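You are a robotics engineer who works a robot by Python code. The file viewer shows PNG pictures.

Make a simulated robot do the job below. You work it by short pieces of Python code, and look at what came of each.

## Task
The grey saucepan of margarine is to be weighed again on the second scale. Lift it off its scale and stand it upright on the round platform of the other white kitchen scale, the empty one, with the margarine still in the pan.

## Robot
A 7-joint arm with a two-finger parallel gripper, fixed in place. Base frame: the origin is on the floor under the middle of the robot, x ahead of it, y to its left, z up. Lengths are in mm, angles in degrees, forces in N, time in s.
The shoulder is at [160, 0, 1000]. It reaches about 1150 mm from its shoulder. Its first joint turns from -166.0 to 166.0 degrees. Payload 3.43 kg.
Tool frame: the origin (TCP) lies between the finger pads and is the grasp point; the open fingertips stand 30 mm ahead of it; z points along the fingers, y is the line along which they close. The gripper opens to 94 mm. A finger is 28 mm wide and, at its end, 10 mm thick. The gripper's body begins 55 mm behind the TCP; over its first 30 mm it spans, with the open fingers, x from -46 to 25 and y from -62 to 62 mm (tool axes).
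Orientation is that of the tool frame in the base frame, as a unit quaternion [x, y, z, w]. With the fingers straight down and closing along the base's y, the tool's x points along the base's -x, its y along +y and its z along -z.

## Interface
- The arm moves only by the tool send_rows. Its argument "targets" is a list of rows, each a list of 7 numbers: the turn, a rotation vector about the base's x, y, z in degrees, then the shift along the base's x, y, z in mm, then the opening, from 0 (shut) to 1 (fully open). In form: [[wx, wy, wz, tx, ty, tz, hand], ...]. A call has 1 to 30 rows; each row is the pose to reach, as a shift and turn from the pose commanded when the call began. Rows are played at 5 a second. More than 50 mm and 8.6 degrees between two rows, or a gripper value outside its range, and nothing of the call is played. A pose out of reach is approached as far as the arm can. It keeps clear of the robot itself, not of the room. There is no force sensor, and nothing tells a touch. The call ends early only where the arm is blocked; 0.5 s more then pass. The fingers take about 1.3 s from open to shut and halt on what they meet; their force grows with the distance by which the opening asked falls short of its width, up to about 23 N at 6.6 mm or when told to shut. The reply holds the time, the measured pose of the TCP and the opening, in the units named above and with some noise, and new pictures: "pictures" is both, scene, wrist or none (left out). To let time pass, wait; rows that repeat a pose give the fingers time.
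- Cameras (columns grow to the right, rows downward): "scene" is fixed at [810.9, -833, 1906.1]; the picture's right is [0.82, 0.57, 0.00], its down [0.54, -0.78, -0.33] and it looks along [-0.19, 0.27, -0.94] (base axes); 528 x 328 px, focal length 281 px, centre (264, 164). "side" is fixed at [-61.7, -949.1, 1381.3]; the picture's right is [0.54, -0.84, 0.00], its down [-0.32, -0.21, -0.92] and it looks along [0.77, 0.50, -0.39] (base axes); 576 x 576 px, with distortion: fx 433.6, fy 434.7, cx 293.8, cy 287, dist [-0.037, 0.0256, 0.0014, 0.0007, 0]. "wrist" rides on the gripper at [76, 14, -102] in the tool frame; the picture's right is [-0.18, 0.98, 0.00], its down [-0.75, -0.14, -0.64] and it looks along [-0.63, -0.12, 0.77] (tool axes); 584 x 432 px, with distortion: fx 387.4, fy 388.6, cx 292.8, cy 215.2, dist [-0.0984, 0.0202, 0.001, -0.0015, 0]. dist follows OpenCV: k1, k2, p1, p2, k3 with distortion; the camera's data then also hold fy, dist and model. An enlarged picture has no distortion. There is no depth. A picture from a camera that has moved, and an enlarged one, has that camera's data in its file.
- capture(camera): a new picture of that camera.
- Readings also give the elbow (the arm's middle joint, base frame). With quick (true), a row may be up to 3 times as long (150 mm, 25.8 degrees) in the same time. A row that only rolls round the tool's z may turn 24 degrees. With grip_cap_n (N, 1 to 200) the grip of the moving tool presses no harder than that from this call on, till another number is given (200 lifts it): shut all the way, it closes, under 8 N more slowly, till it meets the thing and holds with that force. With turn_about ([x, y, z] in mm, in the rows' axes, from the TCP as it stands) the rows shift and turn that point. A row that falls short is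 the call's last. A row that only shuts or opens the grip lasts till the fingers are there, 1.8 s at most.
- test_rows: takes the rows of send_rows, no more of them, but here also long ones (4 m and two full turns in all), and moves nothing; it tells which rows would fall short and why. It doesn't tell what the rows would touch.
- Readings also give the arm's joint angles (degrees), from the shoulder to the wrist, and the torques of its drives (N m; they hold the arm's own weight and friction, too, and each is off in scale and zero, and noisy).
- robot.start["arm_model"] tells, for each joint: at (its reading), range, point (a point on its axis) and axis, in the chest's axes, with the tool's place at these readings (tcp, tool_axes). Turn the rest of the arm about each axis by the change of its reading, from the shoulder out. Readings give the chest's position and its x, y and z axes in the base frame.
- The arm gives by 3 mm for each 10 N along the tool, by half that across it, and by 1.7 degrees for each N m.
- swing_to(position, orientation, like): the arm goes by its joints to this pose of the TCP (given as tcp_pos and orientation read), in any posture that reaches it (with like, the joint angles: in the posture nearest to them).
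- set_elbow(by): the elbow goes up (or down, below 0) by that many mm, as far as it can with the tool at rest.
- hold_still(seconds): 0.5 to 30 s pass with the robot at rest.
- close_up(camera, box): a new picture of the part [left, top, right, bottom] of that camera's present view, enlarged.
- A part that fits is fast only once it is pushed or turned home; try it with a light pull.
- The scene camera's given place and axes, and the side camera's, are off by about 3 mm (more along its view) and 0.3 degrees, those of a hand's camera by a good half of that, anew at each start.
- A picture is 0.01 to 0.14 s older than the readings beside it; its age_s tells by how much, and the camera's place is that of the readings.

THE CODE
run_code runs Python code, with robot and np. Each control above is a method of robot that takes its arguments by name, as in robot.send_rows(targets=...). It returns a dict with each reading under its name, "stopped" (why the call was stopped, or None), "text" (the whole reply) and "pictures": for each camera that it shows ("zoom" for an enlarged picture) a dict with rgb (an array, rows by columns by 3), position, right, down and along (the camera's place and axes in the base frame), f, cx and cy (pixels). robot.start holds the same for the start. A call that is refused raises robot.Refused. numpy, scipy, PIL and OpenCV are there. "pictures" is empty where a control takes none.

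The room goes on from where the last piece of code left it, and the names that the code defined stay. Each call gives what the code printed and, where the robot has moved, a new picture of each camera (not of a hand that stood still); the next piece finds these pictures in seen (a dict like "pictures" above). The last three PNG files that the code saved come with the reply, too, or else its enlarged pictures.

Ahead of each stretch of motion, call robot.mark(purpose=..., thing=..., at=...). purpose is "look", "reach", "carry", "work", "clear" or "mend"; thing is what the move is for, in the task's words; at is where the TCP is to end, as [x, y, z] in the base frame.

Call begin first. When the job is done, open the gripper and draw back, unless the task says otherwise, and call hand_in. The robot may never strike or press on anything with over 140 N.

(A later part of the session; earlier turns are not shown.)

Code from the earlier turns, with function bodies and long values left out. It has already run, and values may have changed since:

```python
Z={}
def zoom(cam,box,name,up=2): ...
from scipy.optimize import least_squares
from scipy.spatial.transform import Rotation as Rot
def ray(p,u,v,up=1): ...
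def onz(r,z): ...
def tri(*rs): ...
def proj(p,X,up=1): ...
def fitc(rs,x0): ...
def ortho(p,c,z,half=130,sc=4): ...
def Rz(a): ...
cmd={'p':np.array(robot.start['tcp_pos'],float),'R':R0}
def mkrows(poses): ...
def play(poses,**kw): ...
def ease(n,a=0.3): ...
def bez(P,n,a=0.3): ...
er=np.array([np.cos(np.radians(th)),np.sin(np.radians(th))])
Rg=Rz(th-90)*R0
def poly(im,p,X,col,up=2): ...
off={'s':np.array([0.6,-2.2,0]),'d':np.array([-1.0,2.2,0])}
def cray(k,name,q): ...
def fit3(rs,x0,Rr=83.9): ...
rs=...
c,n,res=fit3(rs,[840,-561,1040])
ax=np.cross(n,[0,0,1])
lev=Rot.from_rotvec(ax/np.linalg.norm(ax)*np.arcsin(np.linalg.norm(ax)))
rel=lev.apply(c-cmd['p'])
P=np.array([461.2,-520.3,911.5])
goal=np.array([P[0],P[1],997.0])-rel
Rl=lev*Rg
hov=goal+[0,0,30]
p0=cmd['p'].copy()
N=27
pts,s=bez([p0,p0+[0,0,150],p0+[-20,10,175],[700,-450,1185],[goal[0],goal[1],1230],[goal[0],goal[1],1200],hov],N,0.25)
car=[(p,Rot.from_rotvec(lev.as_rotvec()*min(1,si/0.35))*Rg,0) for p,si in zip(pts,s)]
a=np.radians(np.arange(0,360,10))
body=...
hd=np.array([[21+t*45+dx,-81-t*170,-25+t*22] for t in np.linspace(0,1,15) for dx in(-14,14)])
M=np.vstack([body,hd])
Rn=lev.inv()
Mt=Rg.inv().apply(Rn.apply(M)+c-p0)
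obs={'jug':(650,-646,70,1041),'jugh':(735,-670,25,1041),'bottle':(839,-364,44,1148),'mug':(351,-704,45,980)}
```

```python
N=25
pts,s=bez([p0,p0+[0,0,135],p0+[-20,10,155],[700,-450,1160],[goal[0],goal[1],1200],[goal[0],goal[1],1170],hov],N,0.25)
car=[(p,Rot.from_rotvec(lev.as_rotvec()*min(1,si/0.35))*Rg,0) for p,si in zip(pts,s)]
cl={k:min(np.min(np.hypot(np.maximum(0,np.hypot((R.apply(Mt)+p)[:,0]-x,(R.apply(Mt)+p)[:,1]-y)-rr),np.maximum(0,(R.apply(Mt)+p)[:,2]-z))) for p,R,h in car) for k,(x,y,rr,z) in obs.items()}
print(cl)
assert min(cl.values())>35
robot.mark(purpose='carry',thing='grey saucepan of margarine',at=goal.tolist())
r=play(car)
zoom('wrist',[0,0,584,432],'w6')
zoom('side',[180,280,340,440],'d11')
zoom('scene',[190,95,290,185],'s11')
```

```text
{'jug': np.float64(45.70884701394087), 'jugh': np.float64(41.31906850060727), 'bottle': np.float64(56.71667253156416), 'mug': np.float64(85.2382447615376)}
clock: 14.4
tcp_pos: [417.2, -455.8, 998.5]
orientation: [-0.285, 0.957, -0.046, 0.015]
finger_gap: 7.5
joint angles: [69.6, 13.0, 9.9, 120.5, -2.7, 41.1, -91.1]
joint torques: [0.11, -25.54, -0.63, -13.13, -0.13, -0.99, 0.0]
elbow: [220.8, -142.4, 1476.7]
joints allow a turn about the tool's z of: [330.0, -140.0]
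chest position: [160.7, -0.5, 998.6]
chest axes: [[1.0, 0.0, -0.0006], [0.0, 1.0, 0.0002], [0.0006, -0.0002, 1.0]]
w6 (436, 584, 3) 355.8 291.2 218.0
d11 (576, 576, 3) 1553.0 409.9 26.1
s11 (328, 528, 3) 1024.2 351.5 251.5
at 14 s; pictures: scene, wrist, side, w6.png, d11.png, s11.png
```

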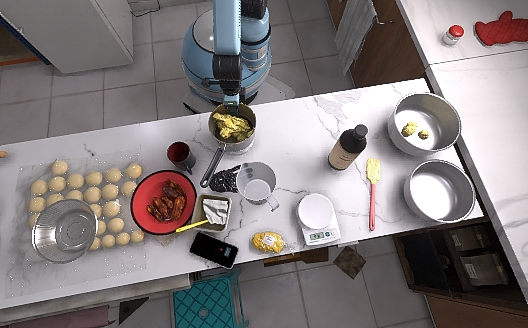

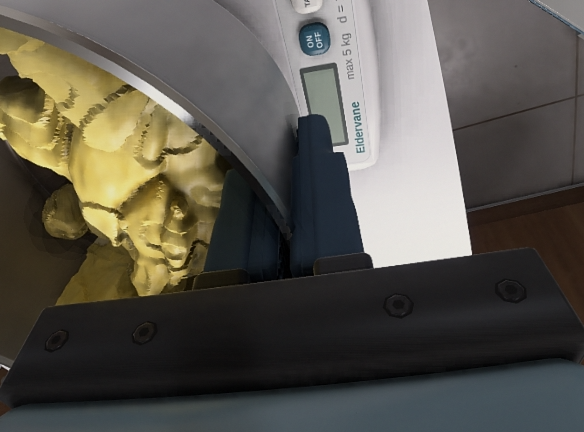

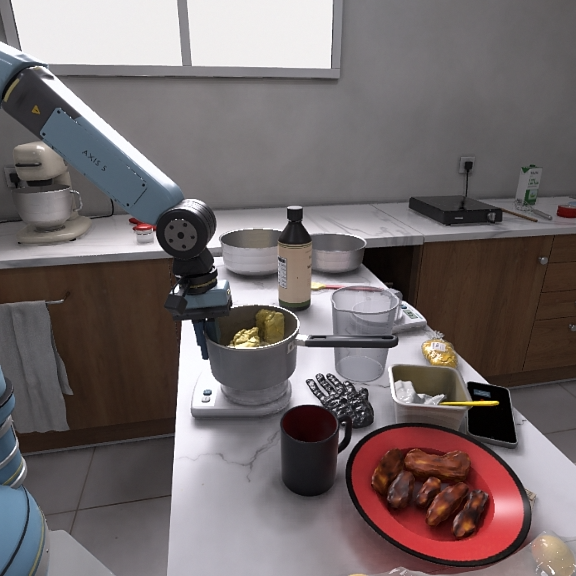

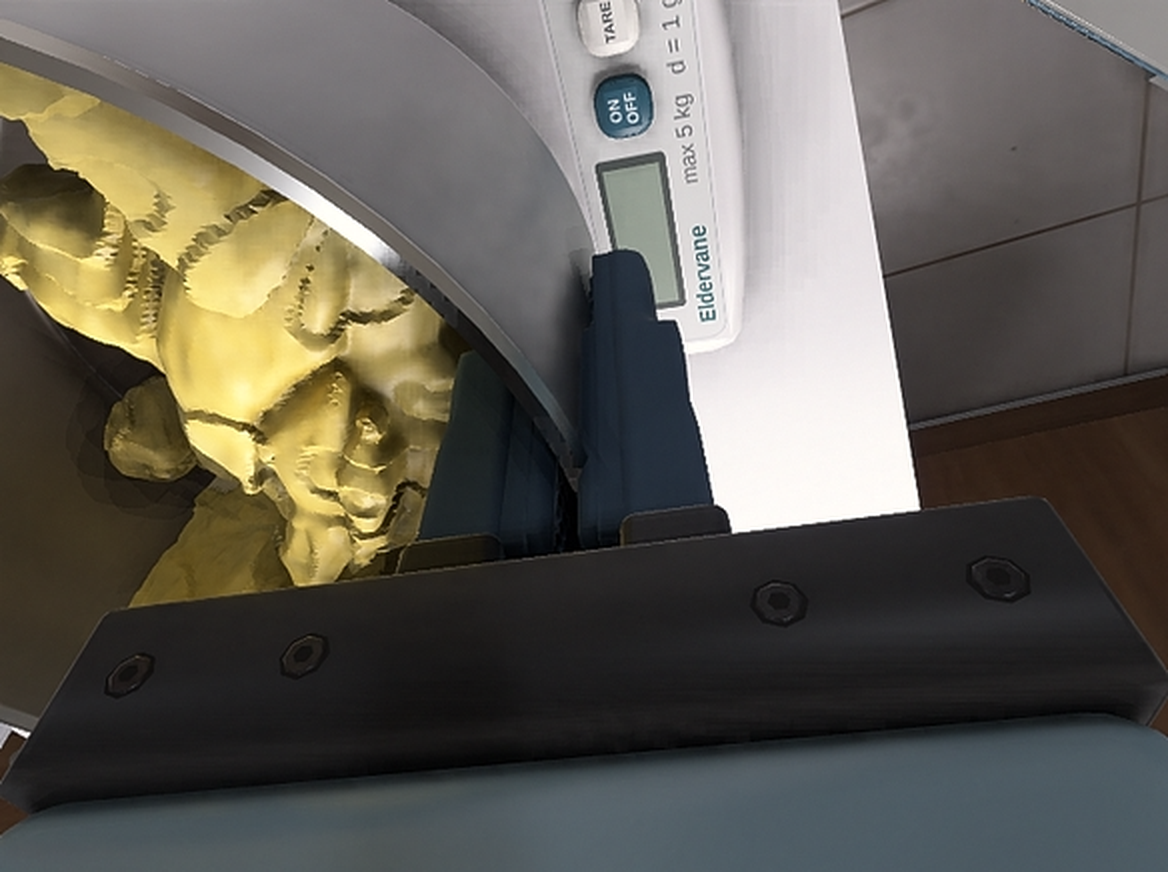

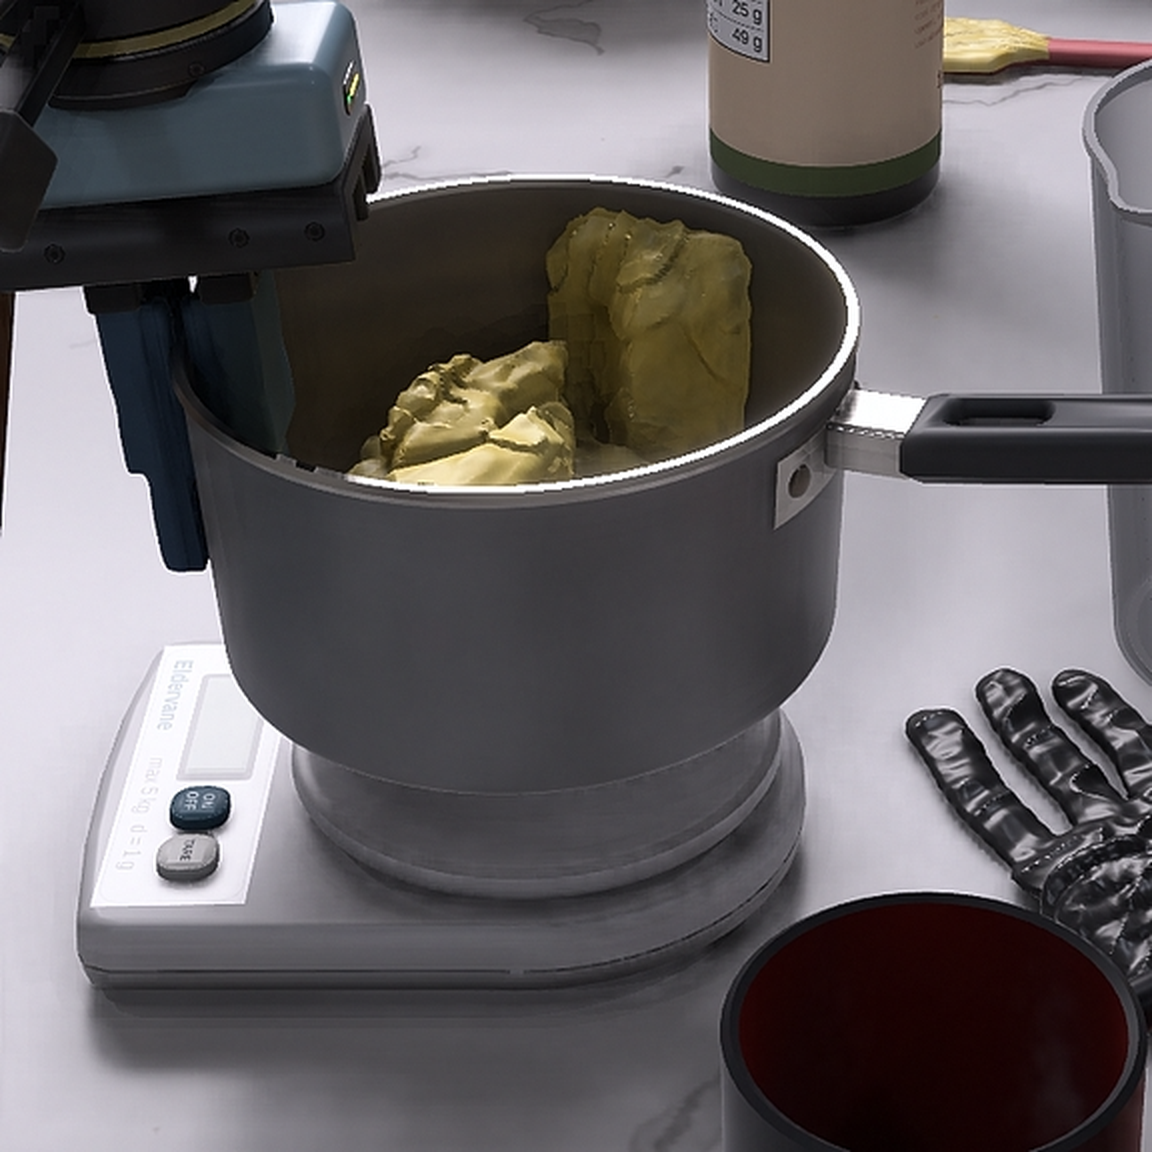

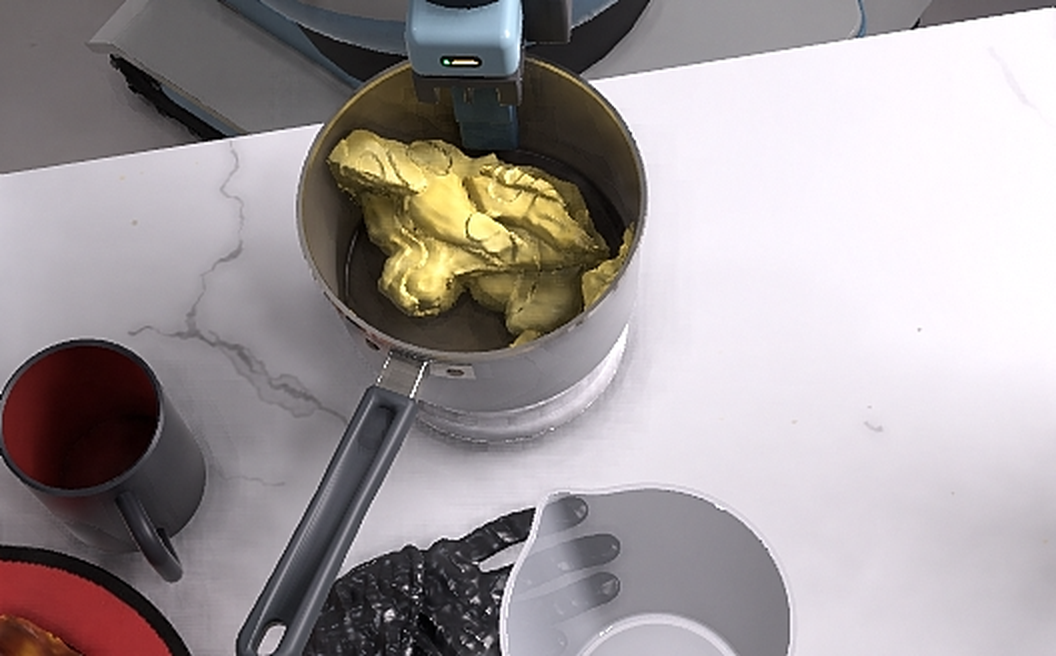

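```python
off={'s':np.array([1.3,-2.9,0]),'d':np.array([-1.0,2.1,0])}
rs=[cray('d','d11',q) for q in [(400,189),(540,175),(680,185),(790,224),(845,272),(860,320),(835,382),(740,447),(620,485),(480,495),(340,480),(230,440)]]
rs+=[cray('s','s11',q) for q in [(400,62),(340,108),(297,200),(320,285),(385,342),(470,361),(560,338),(625,275),(649,190),(620,110),(560,67)]]
c,n,res=fit3(rs,[461,-520,1027]); print(c,np.degrees(n[:2]),res)
print('base centre',c-86*n, 'platform',P)
```

```text
[ 460.8 -519.8 1029.6] [0.1 0.4] [ 0.  -0.6  0.8  0.1 -0.6 -0.8 -0.3 -0.   0.8 -0.4 -0.5  0.   0.7 -0.9
  0.4 -0.1  0.   0.3  0.3 -0.8  0.1  0.8 -1.3]
base centre [ 460.7 -520.3  943.6] platform [ 461.2 -520.3  911.5]
at 14 s; pictures: none, as the robot has not moved
```

```python
p0=cmd['p'].copy(); dn=p0+[0.4,0,-33.5]
robot.mark(purpose='carry',thing='grey saucepan of margarine',at=dn.tolist())
r=play([(p0+(dn-p0)*si,Rl,0) for si in [0.1,0.33,0.6,0.8,0.92,0.98,1.0]])
zoom('wrist',[0,0,584,432],'w7')
zoom('side',[180,280,340,440],'d12')
zoom('scene',[190,95,290,185],'s12')
```

```text
clock: 15.9
tcp_pos: [417.0, -456.3, 969.2]
orientation: [-0.284, 0.957, -0.048, 0.016]
finger_gap: 7.5
joint angles: [69.0, 15.3, 9.4, 122.2, -3.4, 36.9, -90.4]
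joint torques: [-0.19, -21.87, -0.38, -9.22, 0.06, -0.86, -0.04]
elbow: [229.3, -156.5, 1471.2]
joints allow a turn about the tool's z of: [330.0, -140.0]
chest position: [160.1, 0.2, 998.4]
chest axes: [[1.0, 0.0, -0.0003], [0.0, 1.0, 0.0], [0.0003, 0.0, 1.0]]
w7 (436, 584, 3) 355.8 291.2 218.0
d12 (576, 576, 3) 1553.0 409.9 26.1
s12 (328, 528, 3) 1024.2 351.5 251.5
at 16 s; pictures: scene, wrist, side, w7.png, d12.png, s12.png
```

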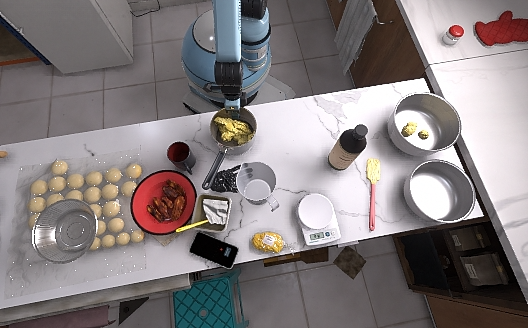

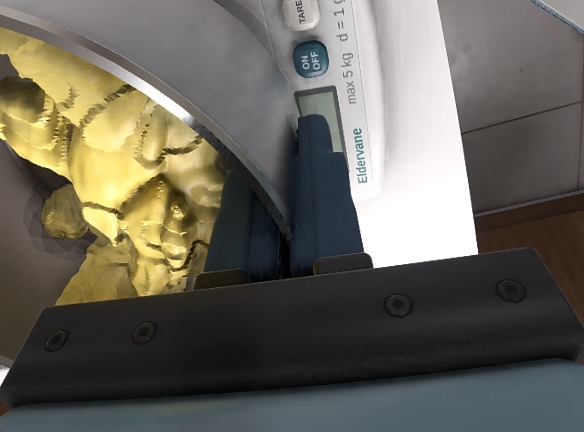

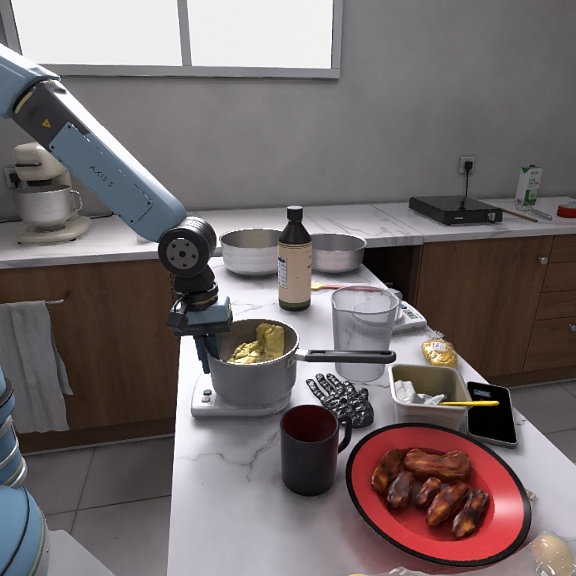

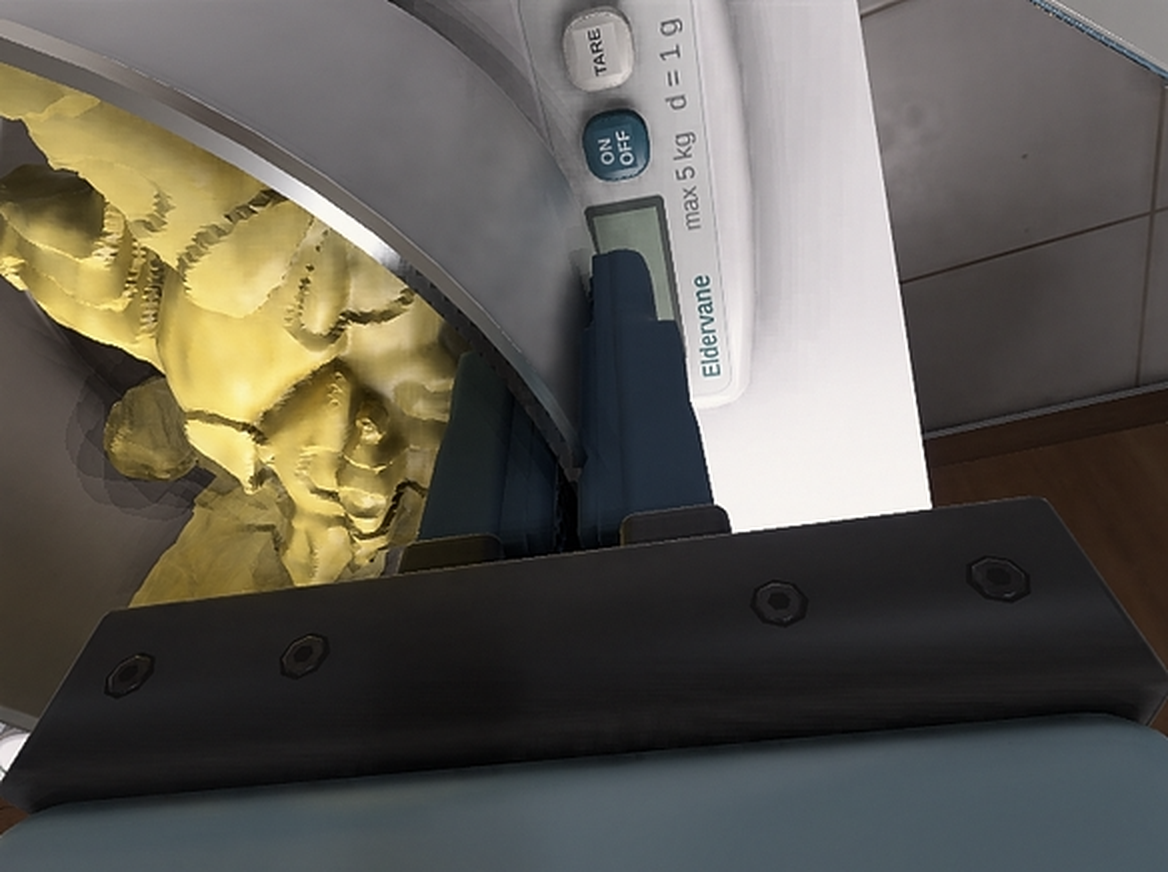

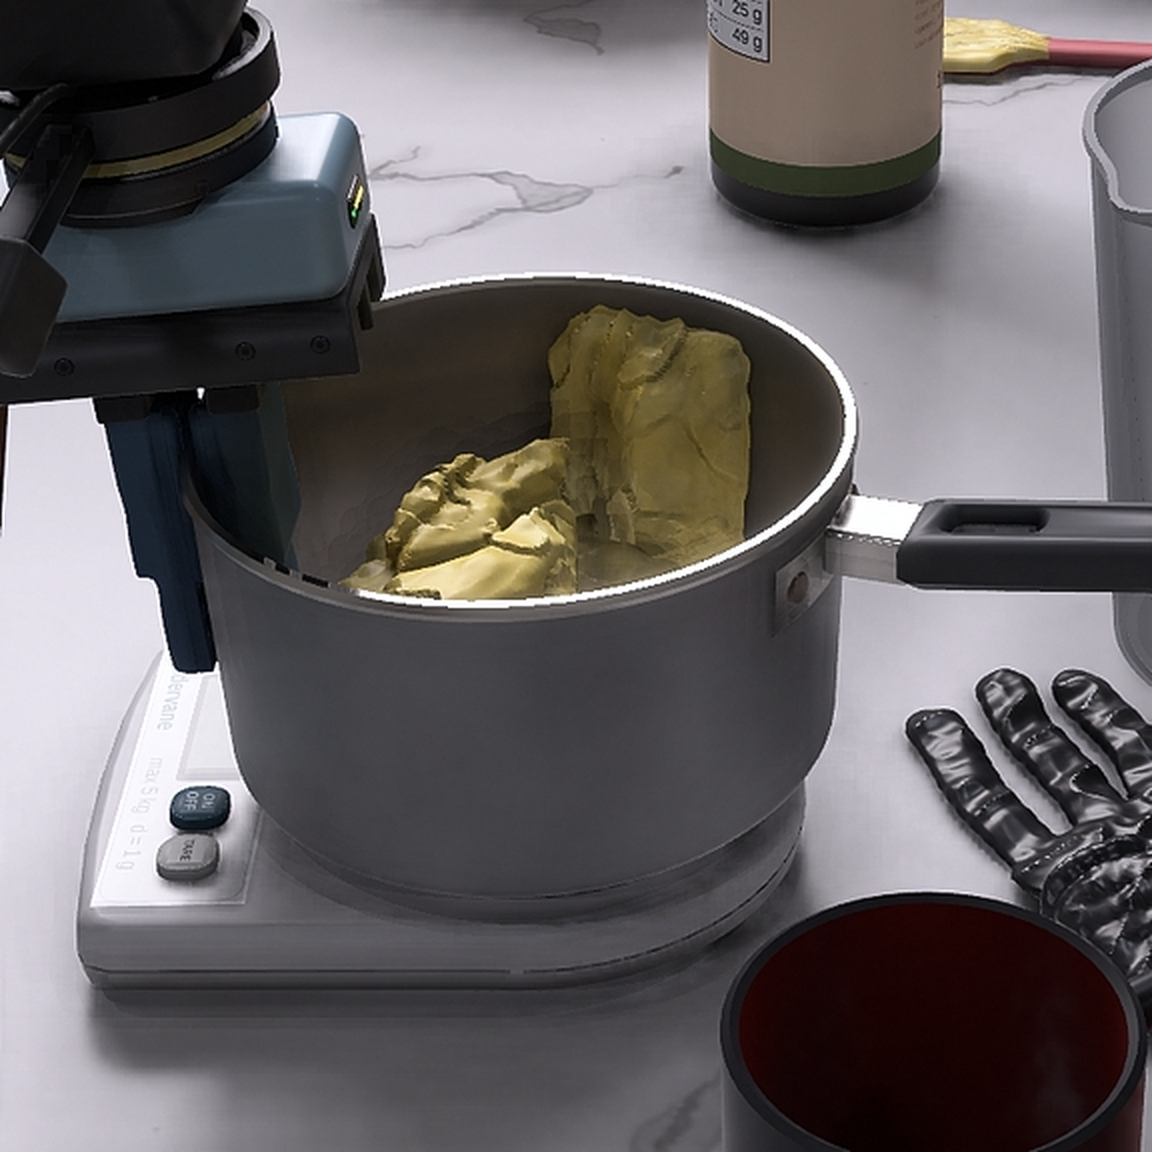

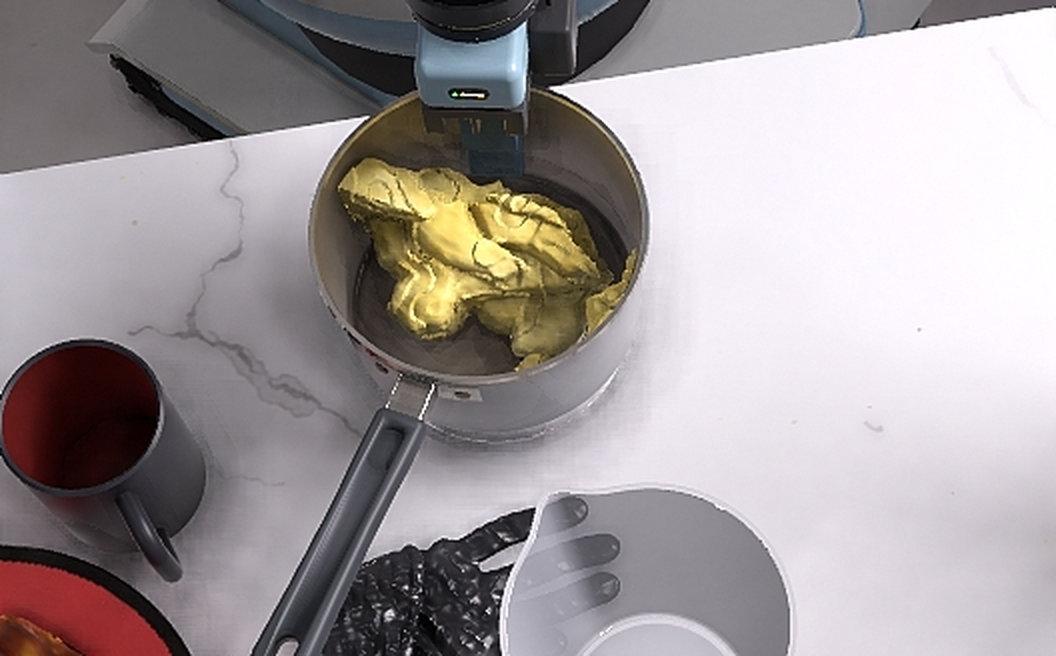

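```python
p0=cmd['p'].copy(); e3=np.array([*er,0])
end=p0+e3*45+[0,0,165]
robot.mark(purpose='clear',thing='grey saucepan of margarine',at=end.tolist())
seq=[(p0,Rl,0.19)]
for dz,dr,k,h in [(6,1.5,0.9,0.19),(22,3,0.7,0.2),(48,4.5,0.4,0.21),(80,8,0.15,0.24),(112,17,0,0.45),(140,30,0,0.7),(158,41,0,0.9),(165,45,0,1.0)]:
    seq.append((p0+e3*dr+[0,0,dz],Rot.from_rotvec(lev.as_rotvec()*k)*Rg,h))
r=play(seq)
zoom('wrist',[0,0,584,432],'w8')
zoom('side',[180,280,340,440],'d13')
zoom('scene',[190,95,290,185],'s13')
```

```text
clock: 18.8
tcp_pos: [393.3, -418.1, 1131.5]
orientation: [-0.284, 0.959, -0.002, 0.0]
finger_gap: 94.0
joint angles: [68.9, 2.5, 8.4, 114.1, -0.5, 63.2, -93.3]
joint torques: [-0.33, -15.31, -1.41, -11.97, -0.18, -0.08, 0.04]
elbow: [190.7, -55.6, 1497.0]
joints allow a turn about the tool's z of: [260.0, -80.0]
chest position: [160.2, 0.2, 998.4]
chest axes: [[1.0, 0.0, -0.0004], [0.0, 1.0, 0.0], [0.0004, 0.0, 1.0]]
w8 (436, 584, 3) 355.8 291.2 218.0
d13 (576, 576, 3) 1553.0 409.9 26.1
s13 (328, 528, 3) 1024.2 351.5 251.5
at 19 s; pictures: scene, wrist, side, w8.png, d13.png, s13.png
```

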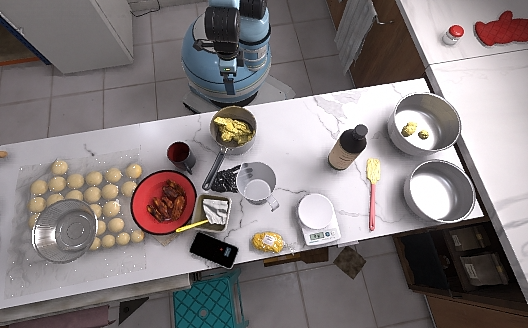

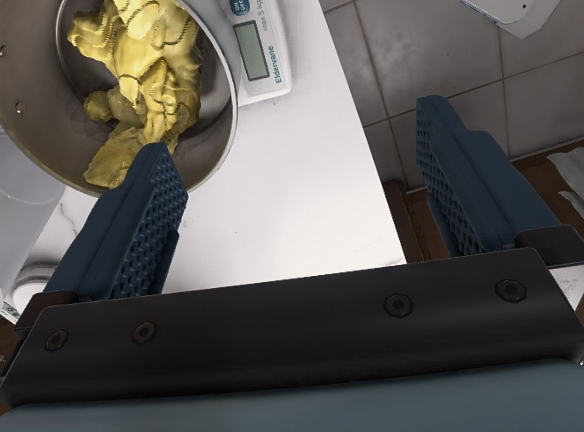

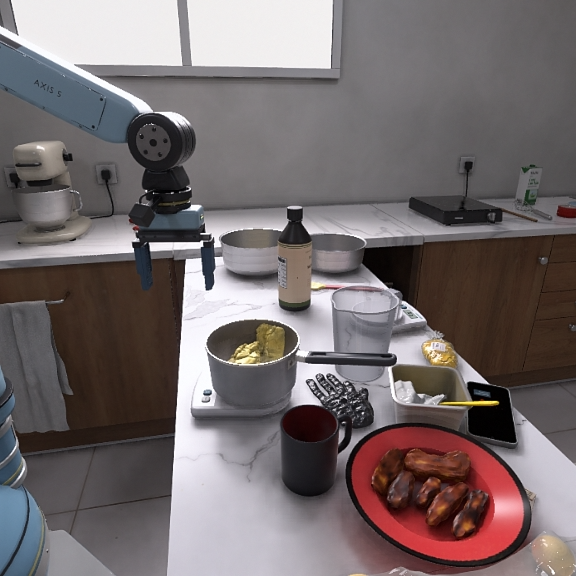

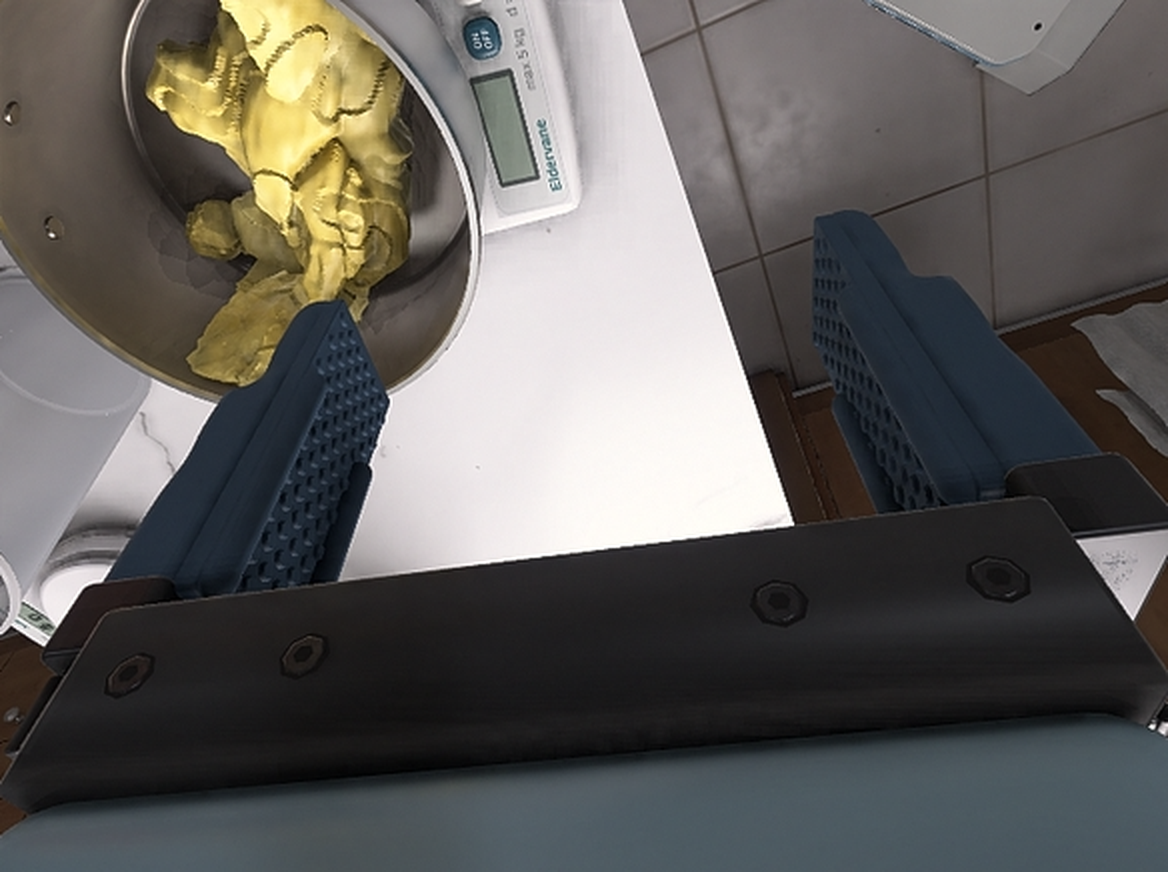

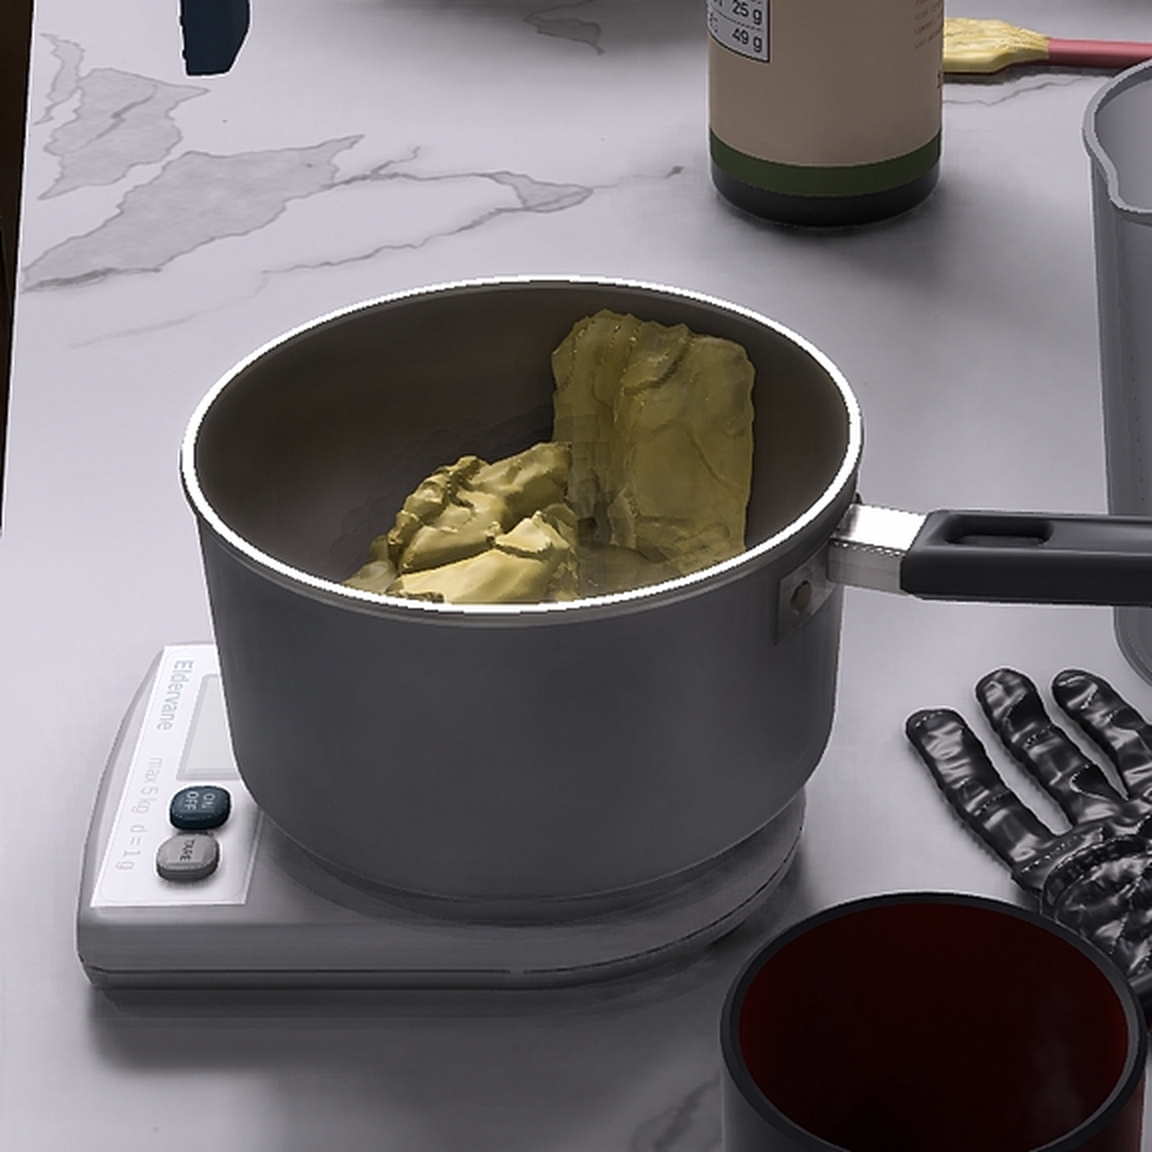

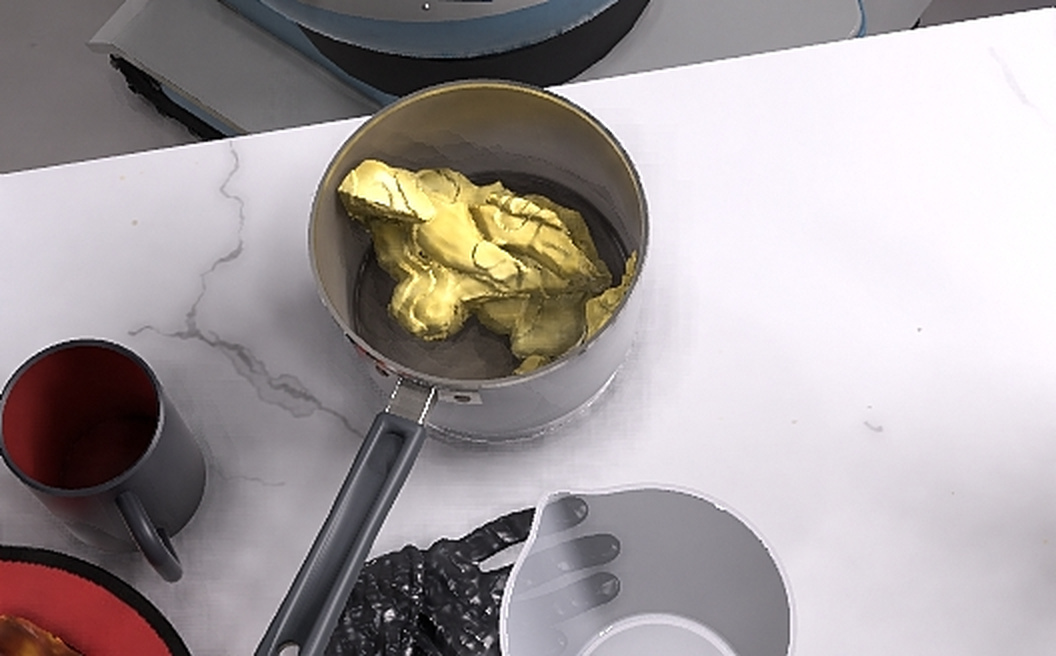

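```python
rs=[cray('d','d13',q) for q in [(181,460),(230,372),(340,308),(540,275),(700,290),(810,345),(863,430),(830,505),(740,565),(620,604),(480,613),(340,594),(230,540)]]
rs+=[cray('s','s13',q) for q in [(480,79),(400,98),(340,150),(309,240),(335,320),(400,376),(480,390),(570,360),(630,295),(650,220),(620,135),(560,95)]]
c,n,res=fit3(rs,[461,-520,1000]); print(c,np.degrees(n[:2]),res,'platform',P)
```

```text
[ 461.1 -520.5  999.6] [ 0.4 -0.2] [-0.2 -1.3 -0.1 -0.4  1.2 -1.3 -0.7 -0.6 -0.6  0.5 -0.2 -0.  -0.7  0.1
  0.7 -0.5 -0.2 -0.1  1.7  1.3 -0.6 -1.6 -0.   2.1  0. ] platform [ 461.2 -520.3  911.5]
at 19 s; pictures: none, as the robot has not moved
```

Request:
hand_in()

```text
Handed in.
```

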